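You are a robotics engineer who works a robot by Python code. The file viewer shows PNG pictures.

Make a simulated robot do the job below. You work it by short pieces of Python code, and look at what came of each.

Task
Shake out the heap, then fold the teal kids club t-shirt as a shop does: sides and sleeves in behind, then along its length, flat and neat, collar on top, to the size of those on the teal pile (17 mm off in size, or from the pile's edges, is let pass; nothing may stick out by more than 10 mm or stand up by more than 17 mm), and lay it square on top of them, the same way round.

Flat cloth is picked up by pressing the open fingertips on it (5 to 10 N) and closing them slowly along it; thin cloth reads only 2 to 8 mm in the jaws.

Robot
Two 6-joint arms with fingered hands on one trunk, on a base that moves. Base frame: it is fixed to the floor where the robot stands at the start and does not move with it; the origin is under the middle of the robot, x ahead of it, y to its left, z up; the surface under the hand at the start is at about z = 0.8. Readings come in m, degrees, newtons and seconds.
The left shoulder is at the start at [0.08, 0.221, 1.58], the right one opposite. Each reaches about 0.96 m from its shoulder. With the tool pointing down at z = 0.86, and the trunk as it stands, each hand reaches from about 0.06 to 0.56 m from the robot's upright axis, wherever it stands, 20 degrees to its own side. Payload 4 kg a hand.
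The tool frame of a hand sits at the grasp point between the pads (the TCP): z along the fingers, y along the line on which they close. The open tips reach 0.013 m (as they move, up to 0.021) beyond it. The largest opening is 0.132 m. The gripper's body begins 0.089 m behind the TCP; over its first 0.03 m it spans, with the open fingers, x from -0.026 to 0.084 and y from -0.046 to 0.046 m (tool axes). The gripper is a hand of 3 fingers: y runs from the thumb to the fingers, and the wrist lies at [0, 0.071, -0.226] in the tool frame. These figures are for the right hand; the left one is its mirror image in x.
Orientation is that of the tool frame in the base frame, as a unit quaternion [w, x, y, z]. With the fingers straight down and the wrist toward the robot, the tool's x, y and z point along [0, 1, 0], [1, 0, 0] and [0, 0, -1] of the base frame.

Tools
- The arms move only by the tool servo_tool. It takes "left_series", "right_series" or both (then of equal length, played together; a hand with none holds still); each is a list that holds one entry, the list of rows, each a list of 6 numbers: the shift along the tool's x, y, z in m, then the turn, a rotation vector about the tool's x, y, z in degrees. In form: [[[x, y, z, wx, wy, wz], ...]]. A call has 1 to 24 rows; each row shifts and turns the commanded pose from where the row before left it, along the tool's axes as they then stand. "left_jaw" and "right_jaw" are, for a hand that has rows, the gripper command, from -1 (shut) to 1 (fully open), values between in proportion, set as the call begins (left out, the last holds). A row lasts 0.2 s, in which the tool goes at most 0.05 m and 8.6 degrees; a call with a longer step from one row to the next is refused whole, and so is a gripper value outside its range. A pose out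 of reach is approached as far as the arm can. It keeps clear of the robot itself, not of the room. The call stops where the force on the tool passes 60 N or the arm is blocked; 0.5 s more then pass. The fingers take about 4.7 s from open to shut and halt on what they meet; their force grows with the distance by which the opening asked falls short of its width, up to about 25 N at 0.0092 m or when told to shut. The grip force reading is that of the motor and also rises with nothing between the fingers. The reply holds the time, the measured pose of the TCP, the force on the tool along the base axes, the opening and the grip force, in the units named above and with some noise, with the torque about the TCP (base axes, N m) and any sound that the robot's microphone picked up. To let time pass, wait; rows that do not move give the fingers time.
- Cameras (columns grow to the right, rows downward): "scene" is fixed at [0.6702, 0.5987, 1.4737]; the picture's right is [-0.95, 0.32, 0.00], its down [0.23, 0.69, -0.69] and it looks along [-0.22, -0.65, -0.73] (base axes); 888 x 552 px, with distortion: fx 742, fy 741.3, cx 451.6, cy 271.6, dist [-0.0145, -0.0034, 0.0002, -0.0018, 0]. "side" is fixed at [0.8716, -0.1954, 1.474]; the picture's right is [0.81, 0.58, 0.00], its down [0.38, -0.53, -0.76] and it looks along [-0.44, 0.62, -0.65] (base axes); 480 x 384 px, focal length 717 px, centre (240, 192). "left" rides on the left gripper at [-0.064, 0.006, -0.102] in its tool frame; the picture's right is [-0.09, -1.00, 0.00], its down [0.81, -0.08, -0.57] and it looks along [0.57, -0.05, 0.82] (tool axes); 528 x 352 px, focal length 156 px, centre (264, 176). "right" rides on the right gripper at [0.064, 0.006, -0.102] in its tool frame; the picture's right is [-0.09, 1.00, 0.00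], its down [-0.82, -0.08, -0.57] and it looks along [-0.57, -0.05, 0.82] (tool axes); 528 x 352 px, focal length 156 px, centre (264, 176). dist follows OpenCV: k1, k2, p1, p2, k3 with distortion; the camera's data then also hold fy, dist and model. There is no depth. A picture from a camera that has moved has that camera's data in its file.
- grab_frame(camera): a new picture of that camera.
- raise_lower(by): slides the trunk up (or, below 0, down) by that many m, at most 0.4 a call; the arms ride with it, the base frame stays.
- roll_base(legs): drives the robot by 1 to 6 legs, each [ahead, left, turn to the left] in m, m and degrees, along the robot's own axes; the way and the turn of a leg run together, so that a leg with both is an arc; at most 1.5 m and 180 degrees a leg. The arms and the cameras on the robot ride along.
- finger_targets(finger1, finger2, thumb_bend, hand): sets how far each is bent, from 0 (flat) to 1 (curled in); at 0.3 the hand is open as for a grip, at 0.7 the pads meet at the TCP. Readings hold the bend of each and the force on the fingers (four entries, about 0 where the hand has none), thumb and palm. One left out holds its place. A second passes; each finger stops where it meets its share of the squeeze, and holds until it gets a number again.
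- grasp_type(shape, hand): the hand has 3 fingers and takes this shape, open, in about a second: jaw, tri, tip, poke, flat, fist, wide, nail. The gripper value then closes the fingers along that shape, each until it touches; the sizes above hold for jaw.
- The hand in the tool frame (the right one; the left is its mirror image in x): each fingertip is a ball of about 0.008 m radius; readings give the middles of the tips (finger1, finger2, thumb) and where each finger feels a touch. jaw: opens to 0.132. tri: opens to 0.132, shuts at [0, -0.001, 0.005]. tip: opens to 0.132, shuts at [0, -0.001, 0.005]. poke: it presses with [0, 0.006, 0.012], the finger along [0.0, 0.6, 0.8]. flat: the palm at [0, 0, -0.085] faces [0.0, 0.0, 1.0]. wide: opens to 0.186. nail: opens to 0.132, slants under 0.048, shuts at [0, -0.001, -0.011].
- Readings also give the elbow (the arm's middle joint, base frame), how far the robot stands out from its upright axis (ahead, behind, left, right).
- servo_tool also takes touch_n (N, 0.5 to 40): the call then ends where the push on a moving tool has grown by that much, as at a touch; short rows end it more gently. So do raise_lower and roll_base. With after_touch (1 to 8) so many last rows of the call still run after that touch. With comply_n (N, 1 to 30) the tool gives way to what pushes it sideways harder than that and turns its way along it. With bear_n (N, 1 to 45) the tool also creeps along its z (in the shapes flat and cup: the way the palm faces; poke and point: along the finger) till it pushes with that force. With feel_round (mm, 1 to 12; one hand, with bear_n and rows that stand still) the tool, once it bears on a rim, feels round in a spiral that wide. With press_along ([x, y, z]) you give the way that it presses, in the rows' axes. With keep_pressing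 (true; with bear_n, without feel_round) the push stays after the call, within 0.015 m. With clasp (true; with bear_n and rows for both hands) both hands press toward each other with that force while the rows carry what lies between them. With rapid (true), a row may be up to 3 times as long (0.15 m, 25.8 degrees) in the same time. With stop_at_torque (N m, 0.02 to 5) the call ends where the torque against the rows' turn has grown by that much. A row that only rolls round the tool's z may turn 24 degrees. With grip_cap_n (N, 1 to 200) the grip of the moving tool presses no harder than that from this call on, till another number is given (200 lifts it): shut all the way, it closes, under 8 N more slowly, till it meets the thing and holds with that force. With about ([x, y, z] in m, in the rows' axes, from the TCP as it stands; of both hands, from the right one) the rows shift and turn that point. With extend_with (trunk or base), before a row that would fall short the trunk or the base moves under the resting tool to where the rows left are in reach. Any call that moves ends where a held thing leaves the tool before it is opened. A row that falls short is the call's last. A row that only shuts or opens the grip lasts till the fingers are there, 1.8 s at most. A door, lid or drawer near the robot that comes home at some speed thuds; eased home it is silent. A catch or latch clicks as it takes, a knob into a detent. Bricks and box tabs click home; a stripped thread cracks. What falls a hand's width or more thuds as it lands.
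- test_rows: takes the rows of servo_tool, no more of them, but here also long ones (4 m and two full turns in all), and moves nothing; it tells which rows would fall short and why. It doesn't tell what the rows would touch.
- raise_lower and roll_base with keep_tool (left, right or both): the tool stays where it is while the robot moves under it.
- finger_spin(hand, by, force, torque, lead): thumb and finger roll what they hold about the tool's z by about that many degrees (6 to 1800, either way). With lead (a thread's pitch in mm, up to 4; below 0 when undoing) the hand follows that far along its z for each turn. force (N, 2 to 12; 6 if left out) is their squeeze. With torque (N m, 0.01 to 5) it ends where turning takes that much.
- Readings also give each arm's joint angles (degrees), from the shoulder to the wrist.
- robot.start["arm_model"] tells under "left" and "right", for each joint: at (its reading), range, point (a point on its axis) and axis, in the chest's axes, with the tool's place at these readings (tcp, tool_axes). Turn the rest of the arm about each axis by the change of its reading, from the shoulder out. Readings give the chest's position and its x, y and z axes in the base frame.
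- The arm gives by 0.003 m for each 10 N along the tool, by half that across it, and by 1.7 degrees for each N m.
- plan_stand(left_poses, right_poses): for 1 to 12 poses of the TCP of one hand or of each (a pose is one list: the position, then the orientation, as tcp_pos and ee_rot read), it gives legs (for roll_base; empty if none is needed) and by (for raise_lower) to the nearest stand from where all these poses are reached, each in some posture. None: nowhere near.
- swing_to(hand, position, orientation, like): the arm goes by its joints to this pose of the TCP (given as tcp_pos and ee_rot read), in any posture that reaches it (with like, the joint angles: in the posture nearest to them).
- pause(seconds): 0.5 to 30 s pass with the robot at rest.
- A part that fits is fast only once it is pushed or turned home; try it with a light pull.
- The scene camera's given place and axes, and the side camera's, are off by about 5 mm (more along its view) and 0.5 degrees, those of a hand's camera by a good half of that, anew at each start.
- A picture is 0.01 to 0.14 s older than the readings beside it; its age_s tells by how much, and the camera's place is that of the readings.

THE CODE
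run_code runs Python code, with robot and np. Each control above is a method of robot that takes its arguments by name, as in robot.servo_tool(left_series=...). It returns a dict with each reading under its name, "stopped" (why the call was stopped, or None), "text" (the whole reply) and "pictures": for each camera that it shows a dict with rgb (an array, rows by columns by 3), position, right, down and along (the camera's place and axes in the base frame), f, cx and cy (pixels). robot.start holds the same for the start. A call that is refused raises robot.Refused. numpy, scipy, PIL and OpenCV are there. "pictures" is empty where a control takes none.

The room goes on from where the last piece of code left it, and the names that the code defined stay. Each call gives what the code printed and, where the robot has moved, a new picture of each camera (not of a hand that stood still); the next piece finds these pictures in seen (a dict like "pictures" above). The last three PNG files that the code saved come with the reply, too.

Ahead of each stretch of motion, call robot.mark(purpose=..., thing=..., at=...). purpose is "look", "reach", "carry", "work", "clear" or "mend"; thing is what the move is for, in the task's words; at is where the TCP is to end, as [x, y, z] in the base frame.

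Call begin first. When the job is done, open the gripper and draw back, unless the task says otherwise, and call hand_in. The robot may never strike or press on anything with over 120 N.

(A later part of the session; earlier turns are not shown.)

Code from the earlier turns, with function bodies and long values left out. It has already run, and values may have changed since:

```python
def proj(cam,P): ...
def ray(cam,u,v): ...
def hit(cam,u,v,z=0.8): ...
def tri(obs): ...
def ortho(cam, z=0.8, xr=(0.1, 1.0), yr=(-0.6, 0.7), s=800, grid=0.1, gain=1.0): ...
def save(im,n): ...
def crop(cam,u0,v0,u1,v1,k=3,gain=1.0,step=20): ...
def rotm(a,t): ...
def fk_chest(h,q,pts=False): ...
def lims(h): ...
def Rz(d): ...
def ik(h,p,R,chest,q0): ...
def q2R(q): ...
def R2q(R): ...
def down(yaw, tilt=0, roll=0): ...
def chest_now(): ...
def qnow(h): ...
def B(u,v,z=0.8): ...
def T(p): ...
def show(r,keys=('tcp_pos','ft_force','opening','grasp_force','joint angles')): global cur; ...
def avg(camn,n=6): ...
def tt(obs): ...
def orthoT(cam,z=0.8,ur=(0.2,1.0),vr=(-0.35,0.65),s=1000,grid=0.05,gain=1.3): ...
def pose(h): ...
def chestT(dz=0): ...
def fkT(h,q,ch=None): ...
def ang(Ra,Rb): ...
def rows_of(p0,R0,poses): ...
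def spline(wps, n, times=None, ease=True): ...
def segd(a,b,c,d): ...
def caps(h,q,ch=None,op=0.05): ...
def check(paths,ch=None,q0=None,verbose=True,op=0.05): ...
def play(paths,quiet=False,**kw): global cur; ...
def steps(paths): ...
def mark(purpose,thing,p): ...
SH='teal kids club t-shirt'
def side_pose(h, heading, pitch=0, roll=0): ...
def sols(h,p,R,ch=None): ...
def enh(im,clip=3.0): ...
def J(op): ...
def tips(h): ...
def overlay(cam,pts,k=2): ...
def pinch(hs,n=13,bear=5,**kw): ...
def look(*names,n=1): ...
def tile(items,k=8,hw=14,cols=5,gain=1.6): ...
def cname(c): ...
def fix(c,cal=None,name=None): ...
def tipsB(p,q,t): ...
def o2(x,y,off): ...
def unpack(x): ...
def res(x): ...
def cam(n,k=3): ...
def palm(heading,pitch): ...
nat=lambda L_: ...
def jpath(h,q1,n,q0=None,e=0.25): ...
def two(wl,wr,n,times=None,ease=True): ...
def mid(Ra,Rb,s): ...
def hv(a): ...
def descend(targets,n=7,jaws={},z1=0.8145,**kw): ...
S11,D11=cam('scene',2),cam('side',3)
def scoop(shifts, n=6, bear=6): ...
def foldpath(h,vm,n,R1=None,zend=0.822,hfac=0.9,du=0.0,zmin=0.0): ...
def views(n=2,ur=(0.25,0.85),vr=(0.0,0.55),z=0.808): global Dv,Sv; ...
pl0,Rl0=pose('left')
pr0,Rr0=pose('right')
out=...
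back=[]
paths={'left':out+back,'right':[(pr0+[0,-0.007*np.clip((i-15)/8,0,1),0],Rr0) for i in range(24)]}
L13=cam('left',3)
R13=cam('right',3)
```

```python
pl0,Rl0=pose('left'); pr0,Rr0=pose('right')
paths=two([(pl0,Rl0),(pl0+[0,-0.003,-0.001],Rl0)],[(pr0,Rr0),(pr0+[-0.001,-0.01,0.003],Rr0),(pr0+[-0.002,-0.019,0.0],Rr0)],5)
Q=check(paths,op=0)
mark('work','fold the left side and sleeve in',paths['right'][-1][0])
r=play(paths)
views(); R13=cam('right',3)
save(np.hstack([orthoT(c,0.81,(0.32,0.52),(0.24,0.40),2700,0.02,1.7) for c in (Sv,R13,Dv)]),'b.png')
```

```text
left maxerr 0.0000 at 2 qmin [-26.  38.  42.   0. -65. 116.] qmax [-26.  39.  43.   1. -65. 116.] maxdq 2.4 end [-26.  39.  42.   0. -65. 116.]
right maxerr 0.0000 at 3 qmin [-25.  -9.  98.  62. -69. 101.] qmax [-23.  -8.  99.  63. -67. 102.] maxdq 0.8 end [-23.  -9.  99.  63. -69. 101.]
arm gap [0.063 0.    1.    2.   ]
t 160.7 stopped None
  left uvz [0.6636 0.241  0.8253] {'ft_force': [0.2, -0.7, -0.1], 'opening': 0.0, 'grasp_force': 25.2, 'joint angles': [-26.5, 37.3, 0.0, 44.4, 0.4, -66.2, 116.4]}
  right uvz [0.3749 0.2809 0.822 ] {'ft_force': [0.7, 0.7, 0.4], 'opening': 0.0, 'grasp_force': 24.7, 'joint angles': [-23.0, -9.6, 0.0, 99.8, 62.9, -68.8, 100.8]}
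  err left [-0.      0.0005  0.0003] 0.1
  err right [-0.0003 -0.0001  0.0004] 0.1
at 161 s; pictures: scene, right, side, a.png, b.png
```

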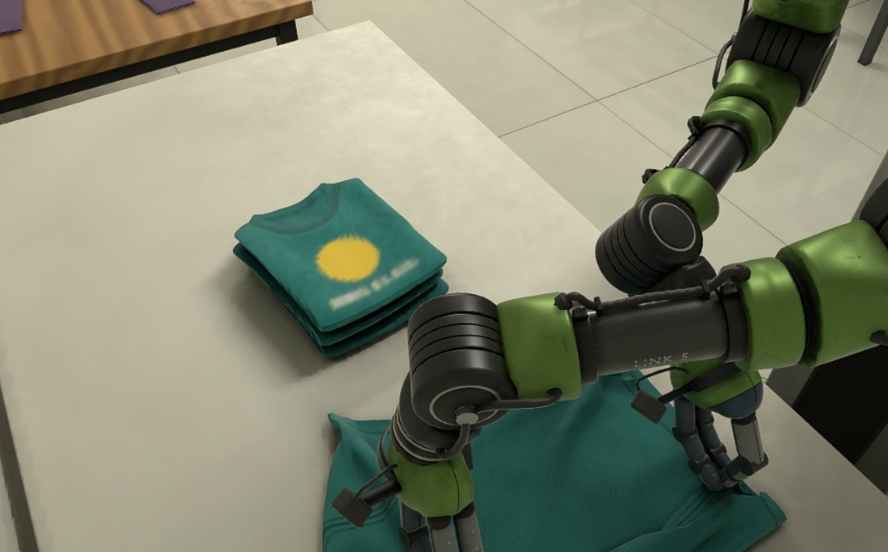

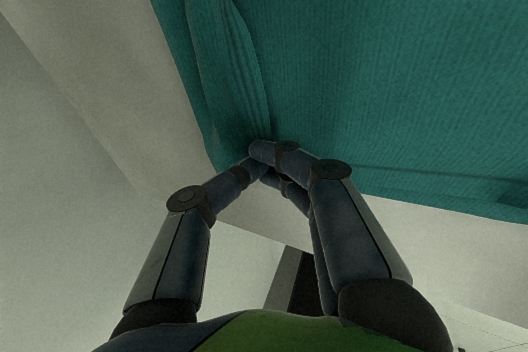

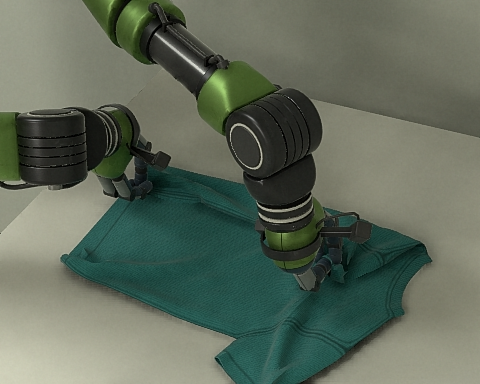

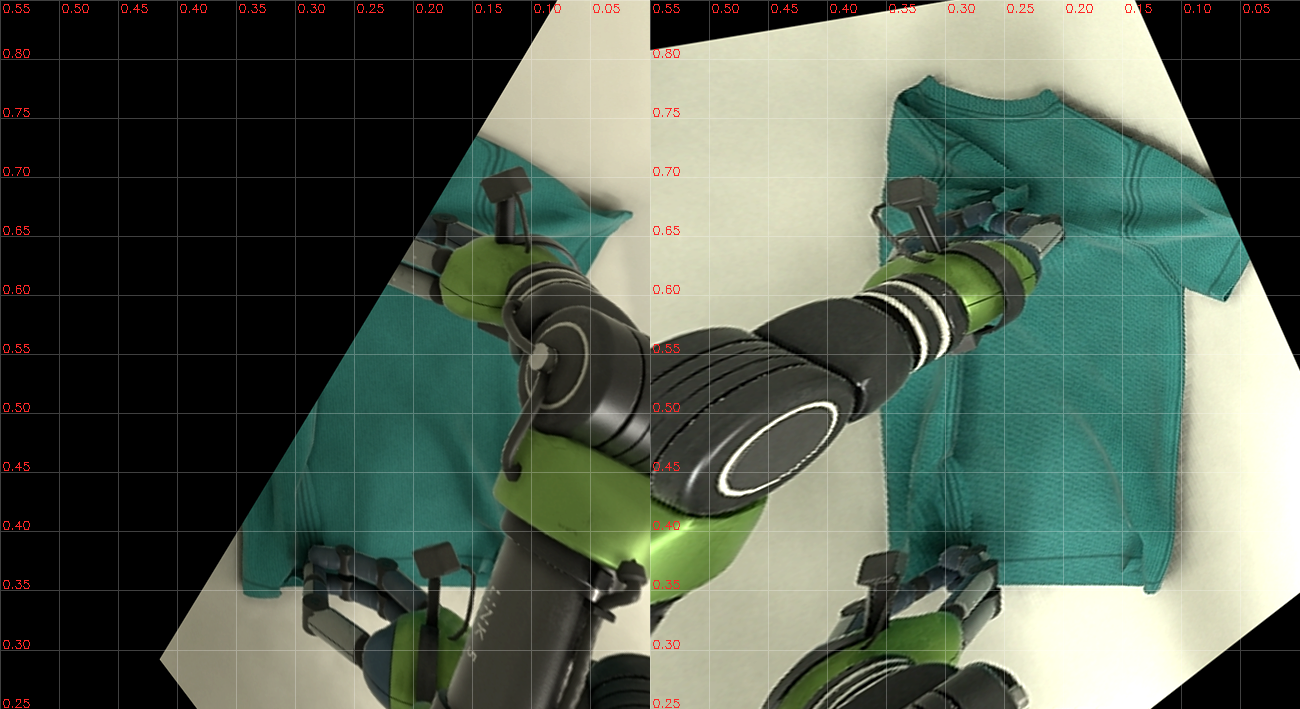

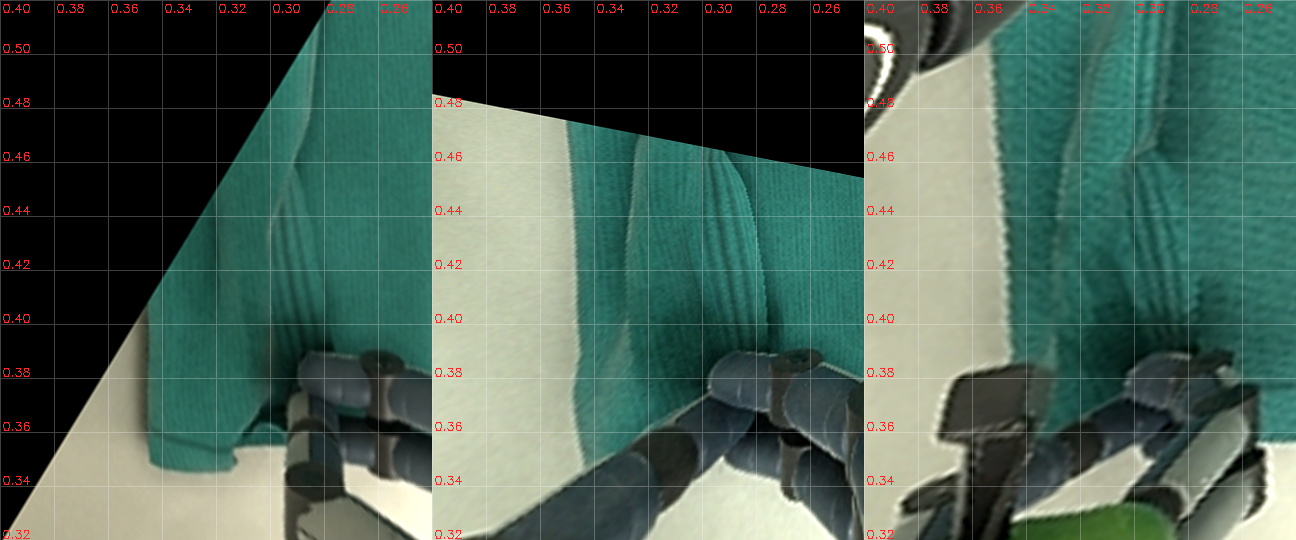

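```python
pl0,Rl0=pose('left'); pr0,Rr0=pose('right')
rel=two([(pl0,Rl0),(pl0+[0,-0.002,0.004],Rl0),(pl0+[0,-0.02,0.02],Rl0),(pl0+[-0.005,-0.04,0.085],down(110,10,-12))],
        [(pr0,Rr0),(pr0+[0,-0.001,0.004],Rr0),(pr0+[0,-0.012,0.025],Rr0),(pr0+[0,-0.06,0.085],down(-92,-20))],11,times=[0,4,7,11],ease=False)
steps(rel); Q=check(rel,op=0.03)
mark('clear','left side of the '+SH,rel['left'][-1][0])
r=play(rel,left_jaw=J(0.026),right_jaw=J(0.026))
views(); L14,R14=cam('left',3),cam('right',3)
save(np.hstack([orthoT(c,0.808,(0.32,0.82),(0.0,0.40),1600,0.02,1.7) for c in (L14,R14)]),'b.png')
```

```text
left 11 max step 0.0219 6.19
right 11 max step 0.0245 1.33
left maxerr 0.0000 at 6 qmin [-28.  32.  42.   0. -73. 116.] qmax [-23.  40.  69.  16. -65. 127.] maxdq 6.7 end [-23.  32.  69.  16. -73. 127.]
right maxerr 0.0000 at 9 qmin [-23. -11.  99.  56. -83. 101.] qmax [-16.  -9. 118.  63. -69. 113.] maxdq 3.9 end [-16. -11. 118.  56. -83. 113.]
arm gap [0.058 8.    1.    2.   ]
t 164.1 stopped None
  left uvz [0.6585 0.2004 0.9094] {'ft_force': [0.5, 0.0, -0.5], 'opening': 0.0264, 'grasp_force': 0.1, 'joint angles': [-23.6, 31.2, 0.0, 70.3, 15.5, -73.9, 127.1]}
  right uvz [0.3751 0.2207 0.9071] {'ft_force': [1.1, 0.3, 0.5], 'opening': 0.0253, 'grasp_force': 0.1, 'joint angles': [-15.7, -12.2, 0.0, 118.6, 55.7, -83.1, 113.3]}
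  err left [-0.0001 -0.0006 -0.0009] 0.3
  err right [ 0.0002 -0.0002  0.0001] 0.4
at 164 s; pictures: scene, right, left, side, a.png, b.png
```

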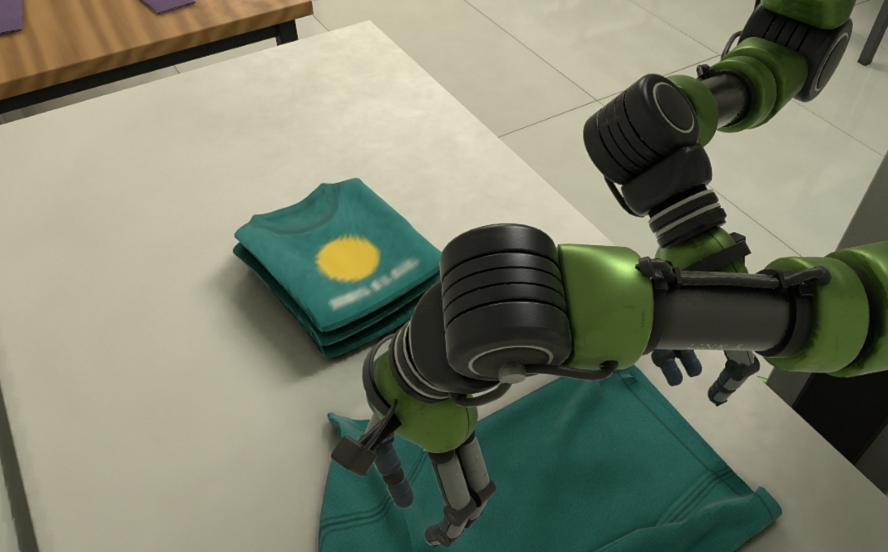

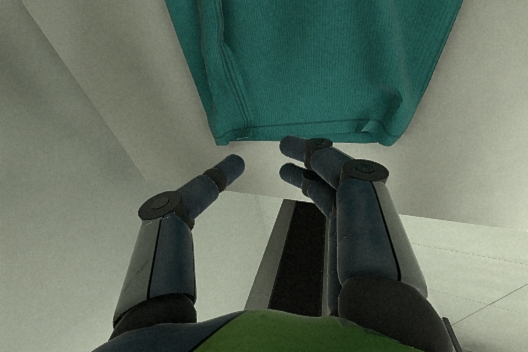

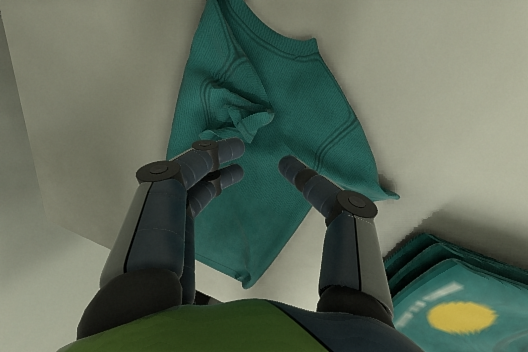

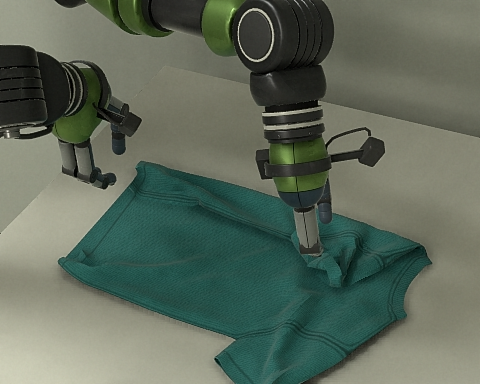

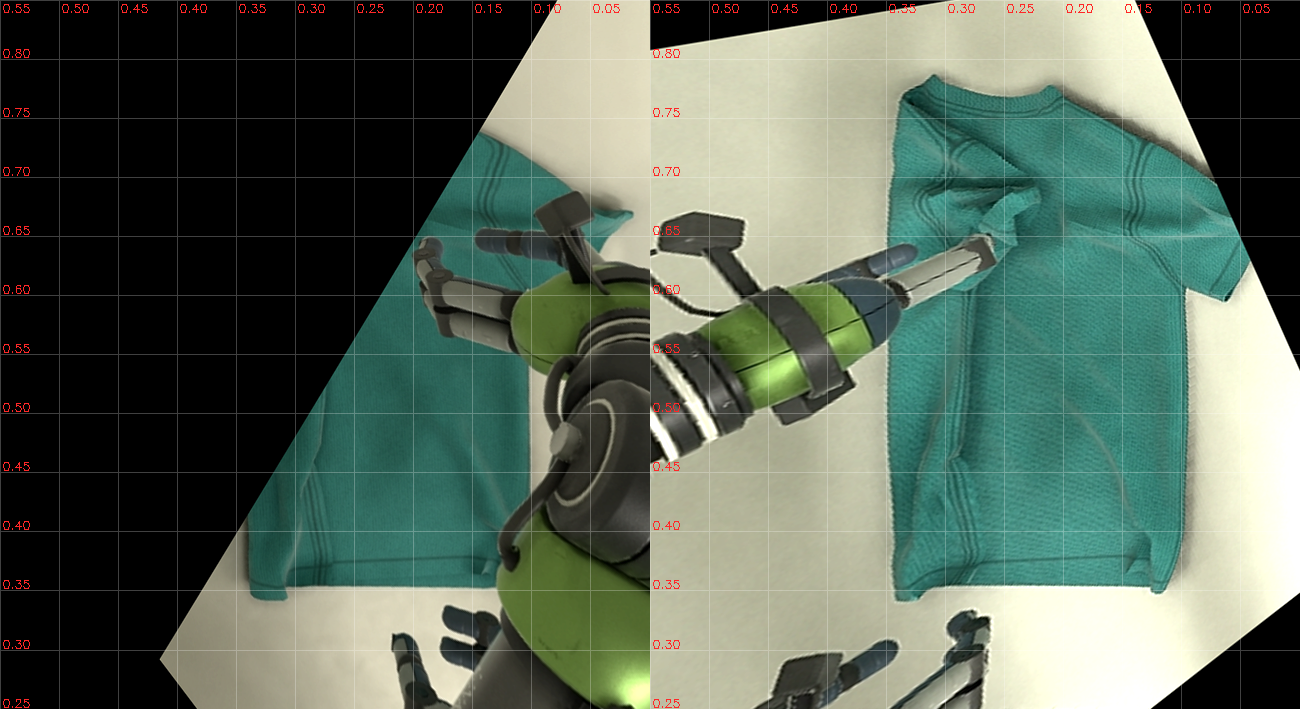

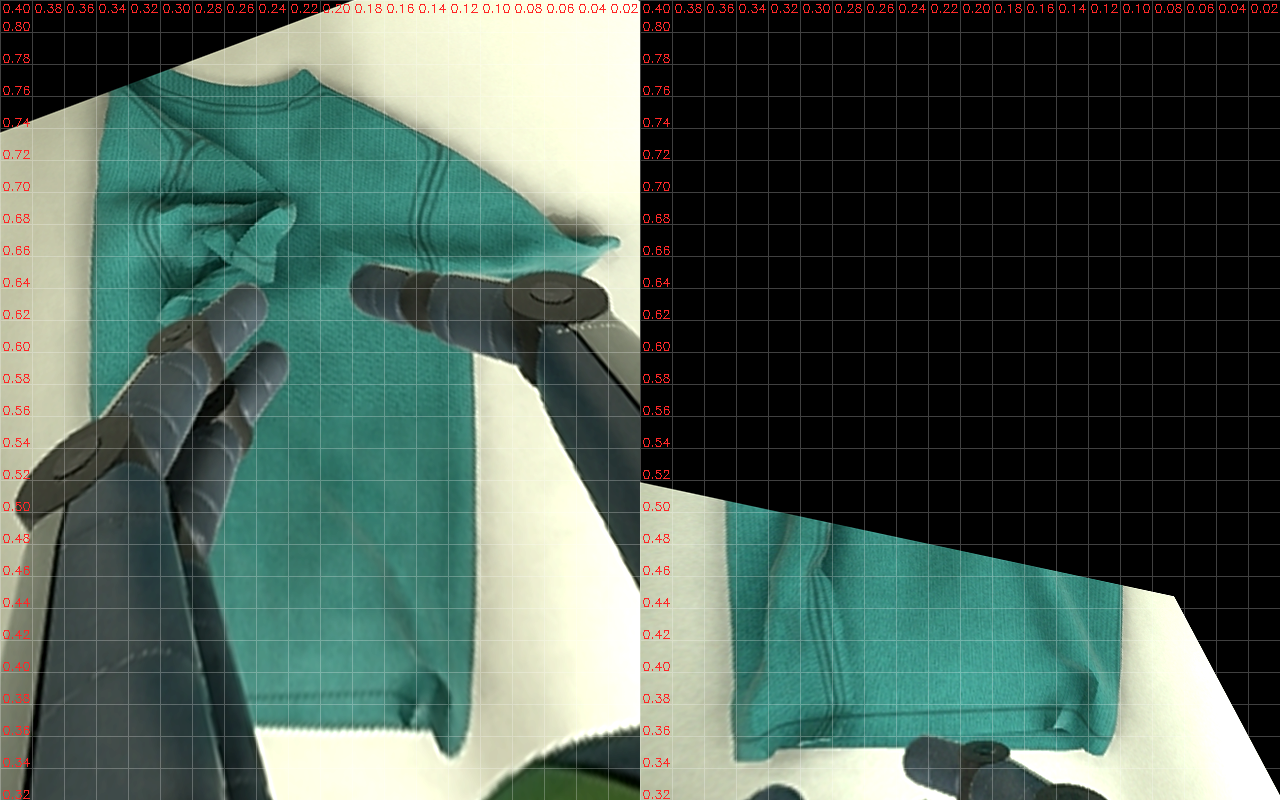

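```python
L14=cam('left',6); D14=cam('side',8)
save(enh(crop(L14,180,50,300,170,8,1.7,10),2),'a.png'); save(enh(crop(D14,270,205,400,310,8,1.7,10),2),'b.png'); save(enh(crop(R14,190,40,420,160,5,1.7,10),2),'c.png')
```

```text
at 164 s; pictures: a.png, b.png, c.png
```

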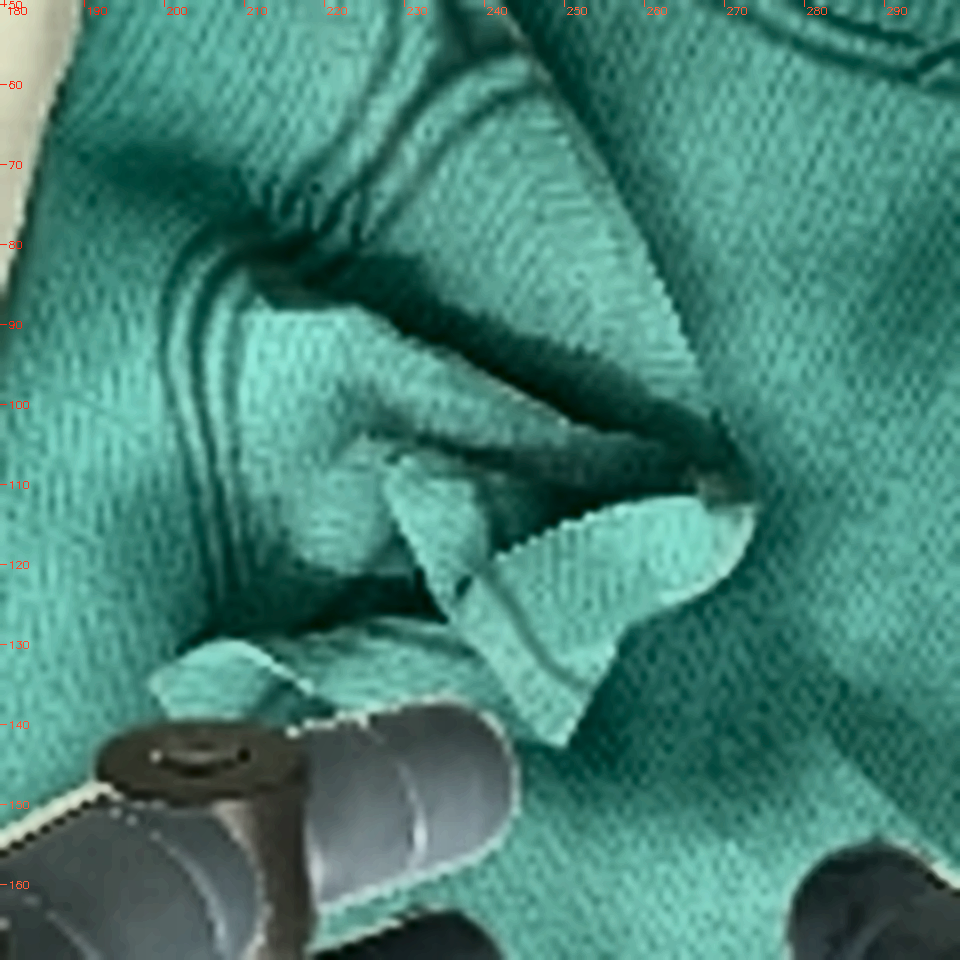

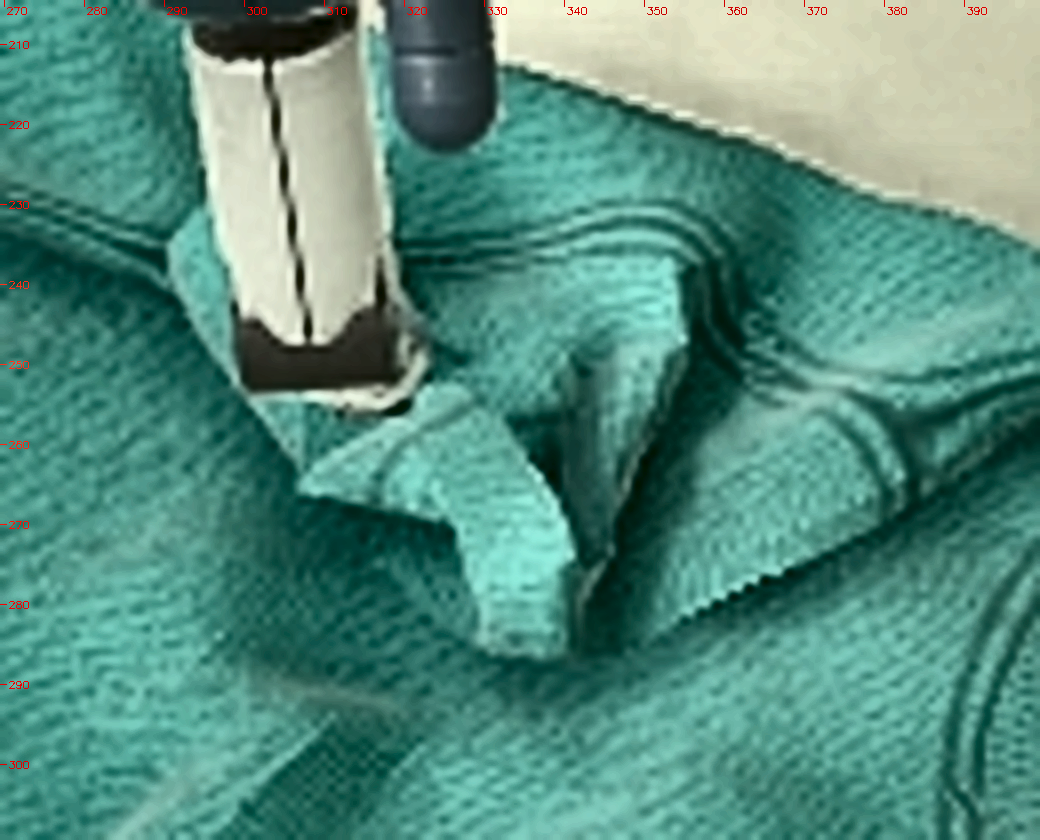

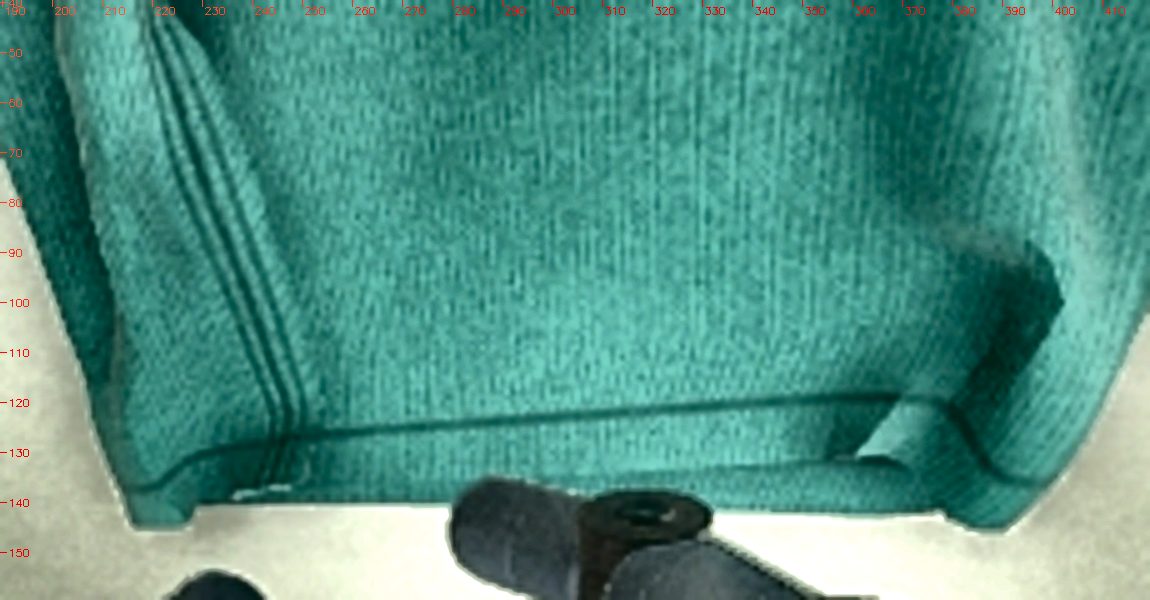

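```python
for n,o in dict(tip=[(L14,250,143),(D14,307,266)],st=[(L14,253,136),(D14,316,268)],st2=[(L14,239,120),(D14,328,254)],ridge=[(L14,224,88),(D14,355,247)],knee=[(L14,273,113),(D14,338,286)],seamT=[(L14,243,55),(D14,385,266)],cuffU=[(L14,198,135),(D14,294,231)],seamhi=[(L14,209,82),(D14,354,233)]).items(): print(n,tt(o))
S14=cam('scene',3)
for n,o in dict(hemloop=[(S14,762,486),(R14,228,143)],hemloop2=[(S14,781,515),(R14,216,145)],hemR=[(S11,633,384),(R14,360,131)]).items(): print(n,tt(o))
save(enh(crop(S14,670,430,810,552,7,1.6,10),2),'a.png')
```

```text
tip (array([0.6469, 0.2275, 0.8206]), [array([-0.2,  0.4]), array([0.4, 0.2])])
st (array([0.6581, 0.2271, 0.8227]), [array([ 0., -0.]), array([-0., -0.])])
st2 (array([0.6676, 0.2486, 0.8305]), [array([-0.5,  1.4]), array([1.3, 0.5])])
ridge (array([0.6929, 0.2784, 0.8268]), [array([-0. ,  0.4]), array([0.3, 0. ])])
knee (array([0.6919, 0.2164, 0.8154]), [array([-0.2,  0.8]), array([0.8, 0.2])])
seamT (array([0.7337, 0.2751, 0.8124]), [array([-0.1, -1. ]), array([-0.7,  0.1])])
cuffU (array([0.6022, 0.3198, 0.7778]), [array([-2. ,  2.9]), array([3.3, 2.7])])
seamhi (array([0.6896, 0.2889, 0.8409]), [array([0. , 3.3]), array([2.4, 0.1])])
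hemloop (array([0.351 , 0.3106, 0.8186]), [array([-1.7,  0.9]), array([-0.2,  1.2])])
hemloop2 (array([0.3471, 0.3394, 0.8087]), [array([ 1.9, -1.2]), array([ 0.2, -1.3])])
hemR (array([0.3545, 0.1379, 0.7804]), [array([-0.4, -0. ]), array([-0.3,  0.3])])
at 164 s; pictures: a.png
```

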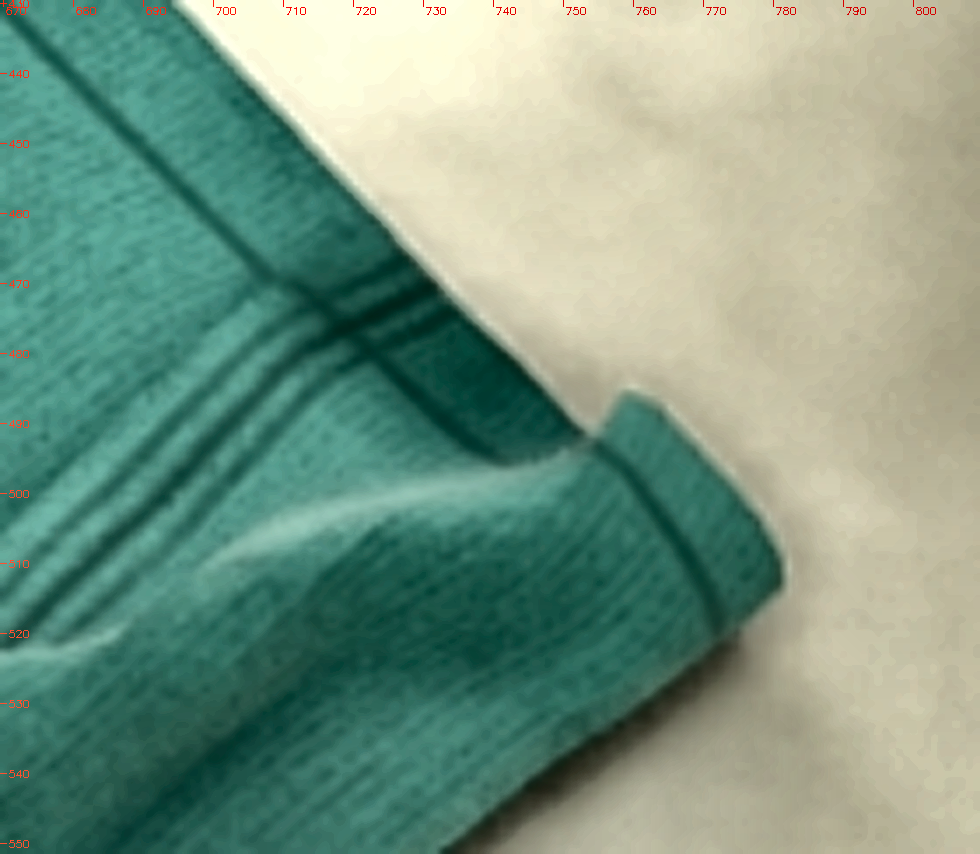

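```python
pl0,Rl0=pose('left'); Rb=down(100,5,-10)
ps=spline([(pl0,Rl0),(np.array([0.664,0.265,0.875]),Rb),(np.array([0.666,0.283,0.845]),Rb),(np.array([0.666,0.279,0.827]),Rb),(np.array([0.663,0.24,0.8235]),Rb),(np.array([0.658,0.195,0.8225]),down(115,0,-12)),(np.array([0.656,0.175,0.84]),down(118,-3,-12)),(np.array([0.655,0.16,0.90]),down(120,-8,-12))],22,times=[0,4,6,7.5,11.5,16,18,21],ease=False)
steps({'left':ps}); Q=check({'left':ps},op=0)
mark('work','smooth the left sleeve flat',[0.658,0.195,0.8225])
r=play({'left':ps},left_jaw=-0.95)
L14=cam('left',4); D14=cam('side',4)
save(np.hstack([orthoT(c,0.812,(0.54,0.82),(0.12,0.38),2500,0.02,1.7) for c in (L14,D14)]),'a.png'); save(enh(crop(D14,270,205,400,320,8,1.7,10),2),'b.png')
```

```text
left 22 max step 0.024 3.36
left maxerr 0.0000 at 21 qmin [-24.  24.  57.  19. -76. 102.] qmax [-12.  30.  76.  31. -52. 135.] maxdq 5.1 end [-24.  24.  76.  22. -56. 135.]
arm gap [ 0.038 19.     1.     3.   ]
t 169.0 stopped None
  left uvz [0.6547 0.16   0.9006] {'ft_force': [1.1, -0.1, -0.5], 'opening': 0.0026, 'grasp_force': 0.2, 'joint angles': [-24.4, 23.7, 0.0, 77.4, 21.0, -56.2, 136.2]}
  right uvz [0.3748 0.221  0.9071] {'ft_force': [1.1, 0.2, 0.2], 'opening': 0.0253, 'grasp_force': 0.1, 'joint angles': [-15.8, -12.2, 0.0, 118.6, 55.7, -83.1, 113.2]}
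  err left [-0.0003 -0.      0.0006] 0.5
at 169 s; pictures: scene, left, side, a.png, b.png
```

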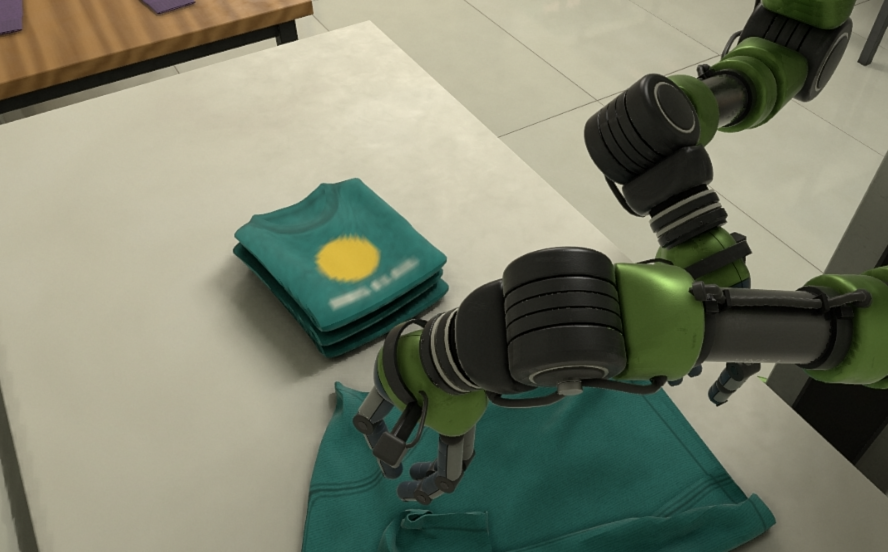

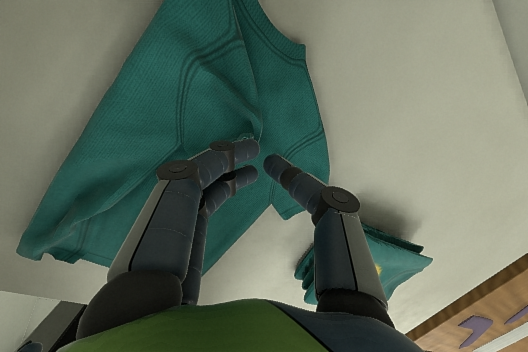

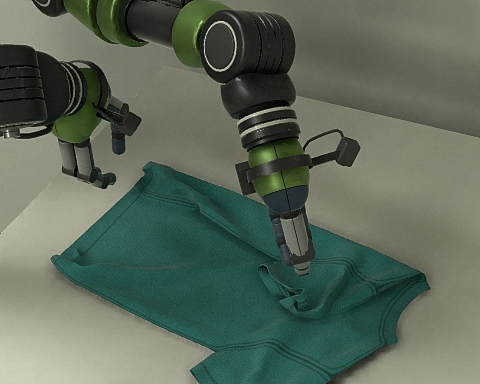

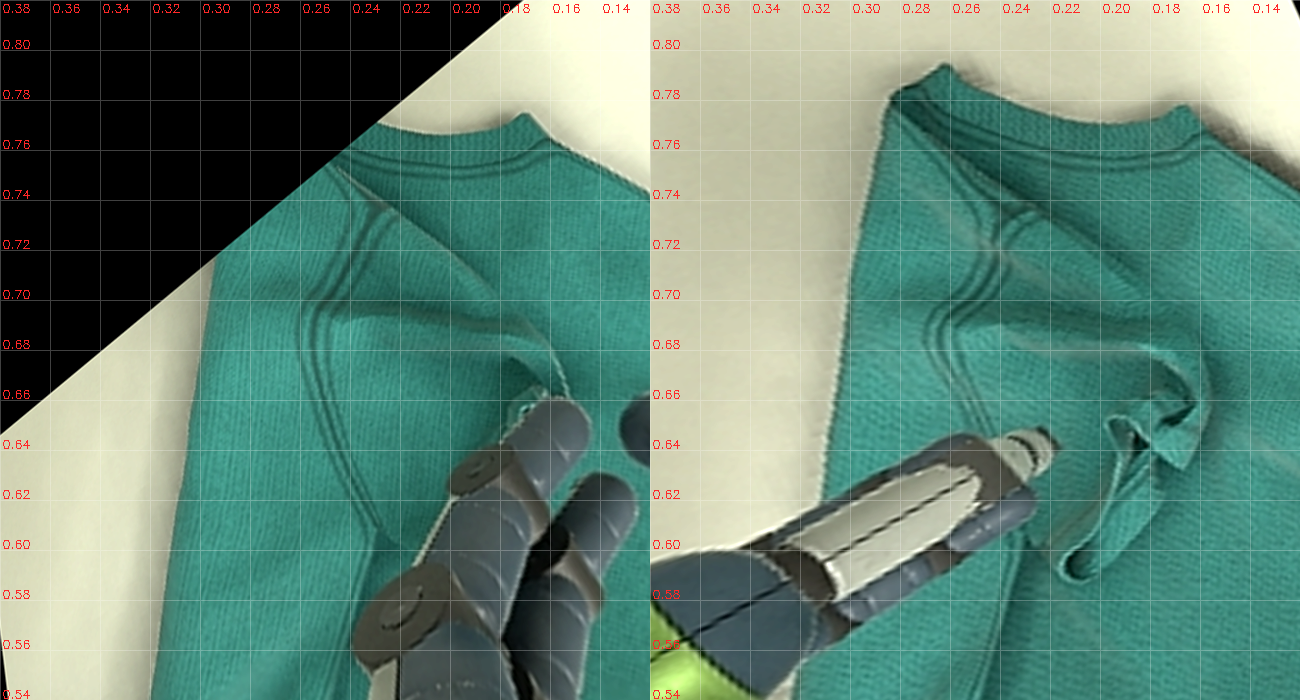

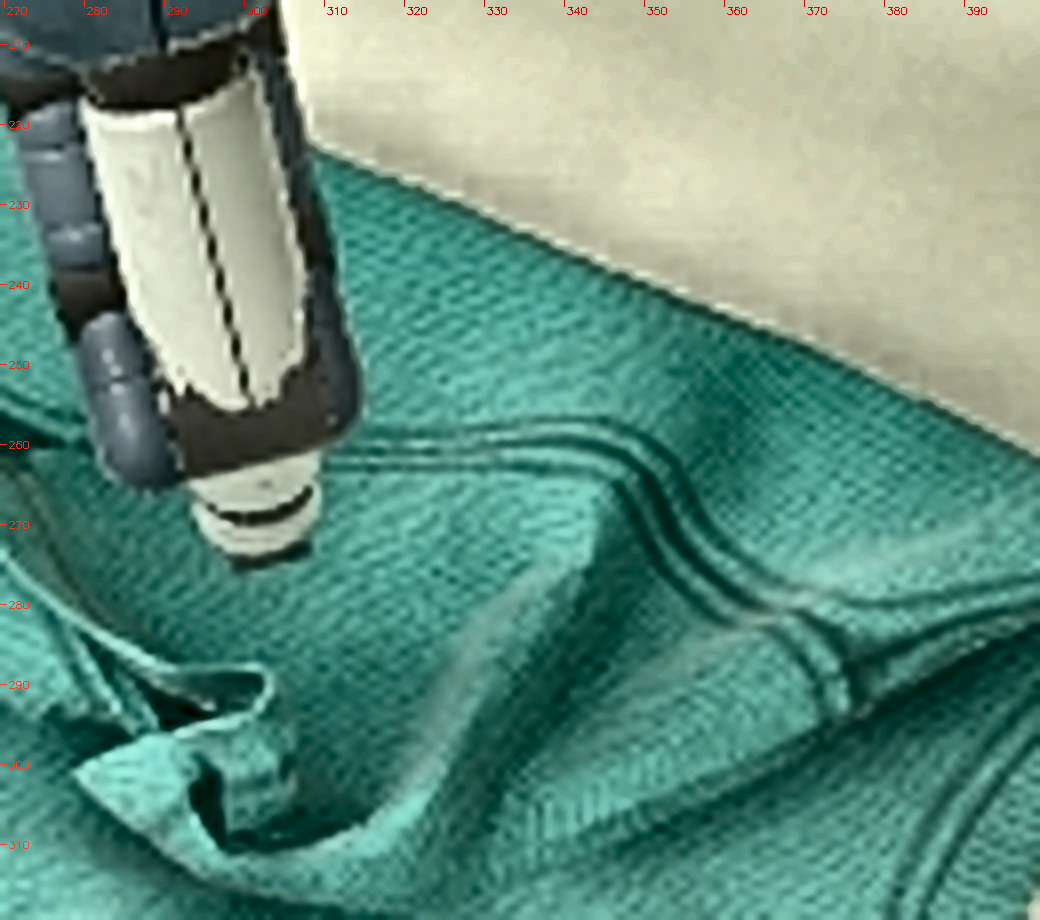

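```python
views(3,ur=(0.3,0.84),vr=(-0.1,0.38),z=0.806)
R14=cam('right',3)
save(np.hstack([orthoT(c,0.806,(0.3,0.84),(-0.1,0.38),1354,0.05,1.7) for c in (L14,R14)]),'b.png')
```

```text
at 169 s; pictures: a.png, b.png
```

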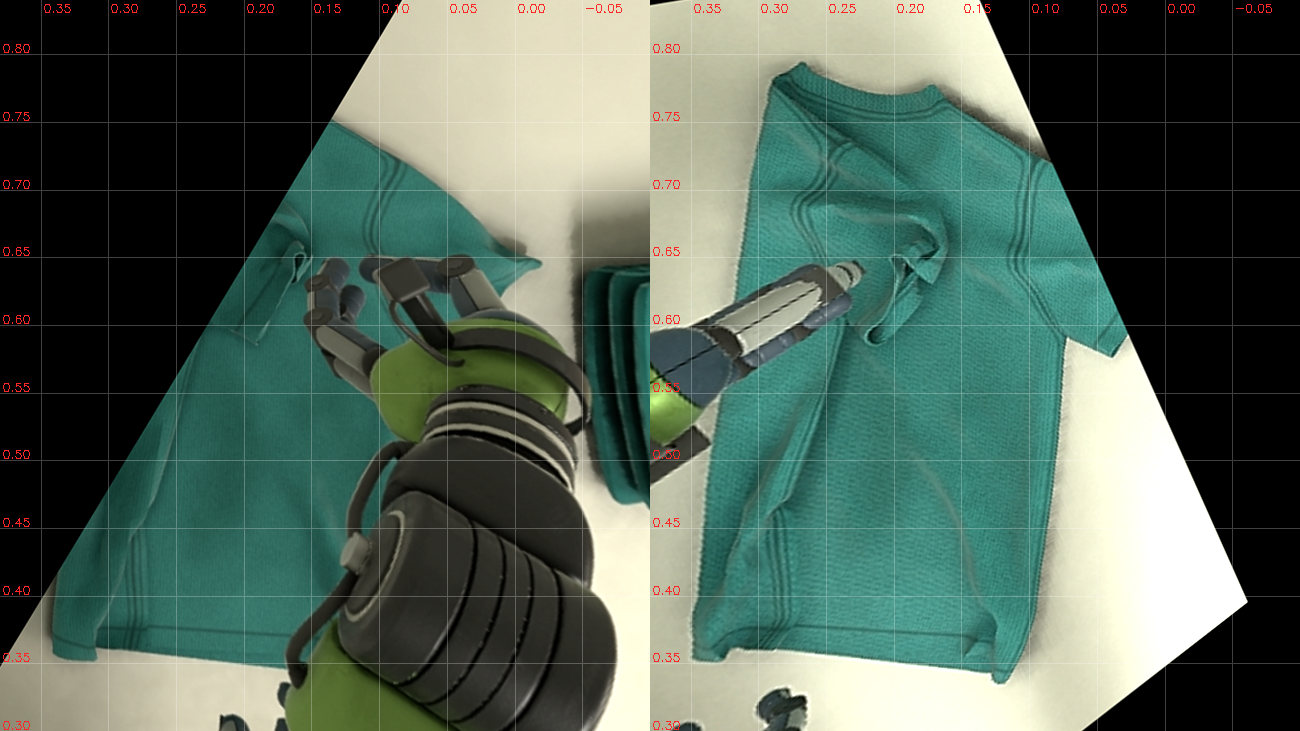

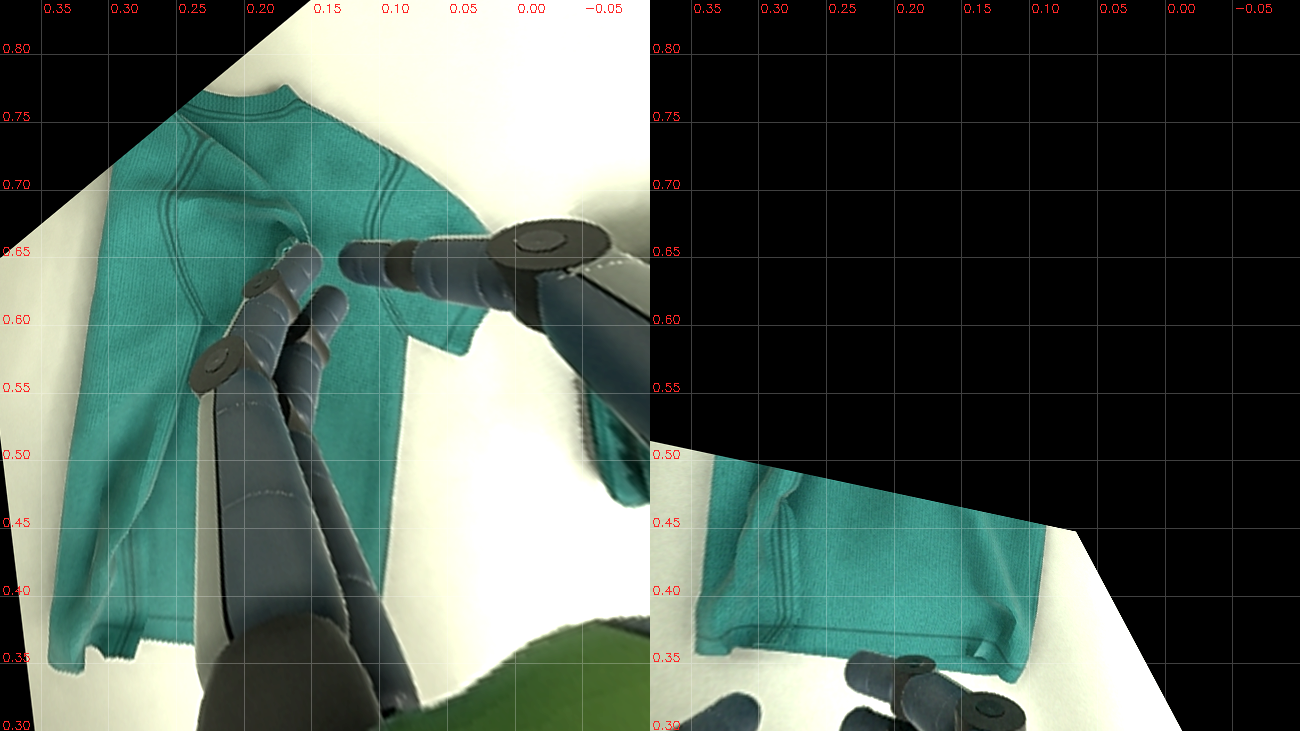

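```python
ch4=chestT(-0.10)
for y in (60,75,90): print(y,nat(sols('left',[0.615,0.02,0.815],down(y),ch4)),nat(sols('left',[0.615,0.02,0.88],down(y),ch4)))
for y in (-80,-95,-110): print(y,nat(sols('right',[0.365,0.105,0.815],down(y),ch4)),nat(sols('right',[0.365,0.105,0.88],down(y),ch4)))
for h in ('left','right'): print(h,nat(sols(h,*pose(h),ch4)))
for y in (110,150): print('sh',y,nat(sols('left',[0.765,0.28,0.815],down(y),ch4)),nat(sols('right',[0.745,0.14,0.815],down(-y),ch4)))
```

```text
60 [] [[-32.0, 56.0, 36.0, 40.0, -90.0, 92.0]]
75 [[-32.0, 52.0, 32.0, 40.0, -75.0, 99.0]] [[-32.0, 50.0, 47.0, 38.0, -85.0, 108.0]]
90 [[-33.0, 47.0, 43.0, 35.0, -69.0, 116.0]] [[-33.0, 46.0, 55.0, 34.0, -79.0, 122.0]]
-80 [[-7.0, -10.0, 124.0, 43.0, -110.0, 105.0]] []
-95 [[-8.0, -13.0, 127.0, 39.0, -100.0, 115.0]] [[-8.0, -8.0, 134.0, 42.0, -110.0, 124.0]]
-110 [[-9.0, -16.0, 129.0, 34.0, -91.0, 127.0]] [[-9.0, -11.0, 137.0, 35.0, -101.0, 134.0]]
left [[-24.0, 28.0, 88.0, 19.0, -70.0, 141.0]]
right [[-16.0, -6.0, 130.0, 55.0, -94.0, 128.0]]
sh 110 [[-8.0, 62.0, 12.0, 41.0, -60.0, 101.0]] [[-7.0, 49.0, 39.0, 37.0, -71.0, 110.0]]
sh 150 [[-11.0, 46.0, 43.0, 15.0, -52.0, 156.0]] [[-10.0, 40.0, 55.0, 15.0, -58.0, 157.0]]
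at 169 s; pictures: none, as the robot has not moved
```

```python
mark('reach','right sleeve and hem corner of the '+SH,[0.618,0.022,0.875])
r=robot.raise_lower(by=-0.10,keep_tool='both'); show(r); print(r['chest position'])
paths=two([pose('left'),(np.array([0.63,0.06,0.895]),down(92,0,-4)),(np.array([0.618,0.024,0.875]),down(80))],[pose('right'),(np.array([0.37,0.13,0.895]),down(-98,-6)),(np.array([0.365,0.102,0.87]),down(-98))],9)
steps(paths); Q=check(paths,op=0.03)
r=play(paths,left_jaw=J(0.028),right_jaw=J(0.028))
L15,R15=cam('left',4),cam('right',4)
save(np.hstack([orthoT(L15,0.804,(0.53,0.73),(-0.06,0.14),3200,0.02,1.7),orthoT(R15,0.804,(0.29,0.49),(0.03,0.23),3200,0.02,1.7)]),'a.png')
save(np.hstack([enh(crop(L15,200,70,330,220,5,1.6,10),2),enh(crop(R15,190,50,320,200,5,1.6,10),2)]),'b.png')
```

```text
t 171.1 stopped None
  left uvz [0.6562 0.1598 0.9009] {'ft_force': [0.7, 0.2, -0.4], 'opening': 0.0026, 'grasp_force': 0.3, 'joint angles': [-24.4, 27.3, 0.0, 88.9, 18.4, -70.4, 141.8]}
  right uvz [0.3753 0.2212 0.9077] {'ft_force': [0.7, 0.5, 0.4], 'opening': 0.0253, 'grasp_force': 0.1, 'joint angles': [-15.8, -6.7, 0.0, 131.4, 55.1, -93.4, 128.2]}
[-0.0422, 0.2113, 1.3107]
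left 9 max step 0.0211 6.51
right 9 max step 0.0183 3.14
left maxerr 0.0000 at 4 qmin [-32.  29.  49.  20. -82. 112.] qmax [-25.  49.  86.  37. -71. 139.] maxdq 5.8 end [-32.  49.  49.  37. -82. 112.]
right maxerr 0.0000 at 5 qmin [ -15.  -10.  131.   40. -107.  124.] qmax [ -7.  -6. 135.  54. -95. 129.] maxdq 2.3 end [  -7.  -10.  134.   40. -107.  124.]
arm gap [0.025 0.    1.    6.   ]
t 174.1 stopped None
  left uvz [0.6174 0.0243 0.8754] {'ft_force': [-0.1, 0.1, 0.8], 'opening': 0.027, 'grasp_force': 0.0, 'joint angles': [-32.5, 47.7, 0.0, 51.4, 36.7, -83.1, 112.8]}
  right uvz [0.3654 0.1015 0.8686] {'ft_force': [0.1, 0.6, 0.3], 'opening': 0.0264, 'grasp_force': 0.1, 'joint angles': [-7.1, -10.5, 0.0, 134.5, 40.5, -106.5, 123.3]}
  err left [-0.0006  0.0003  0.0004] 0.2
  err right [ 0.0004 -0.0005 -0.0014] 0.3
at 174 s; pictures: scene, right, left, side, a.png, b.png
```

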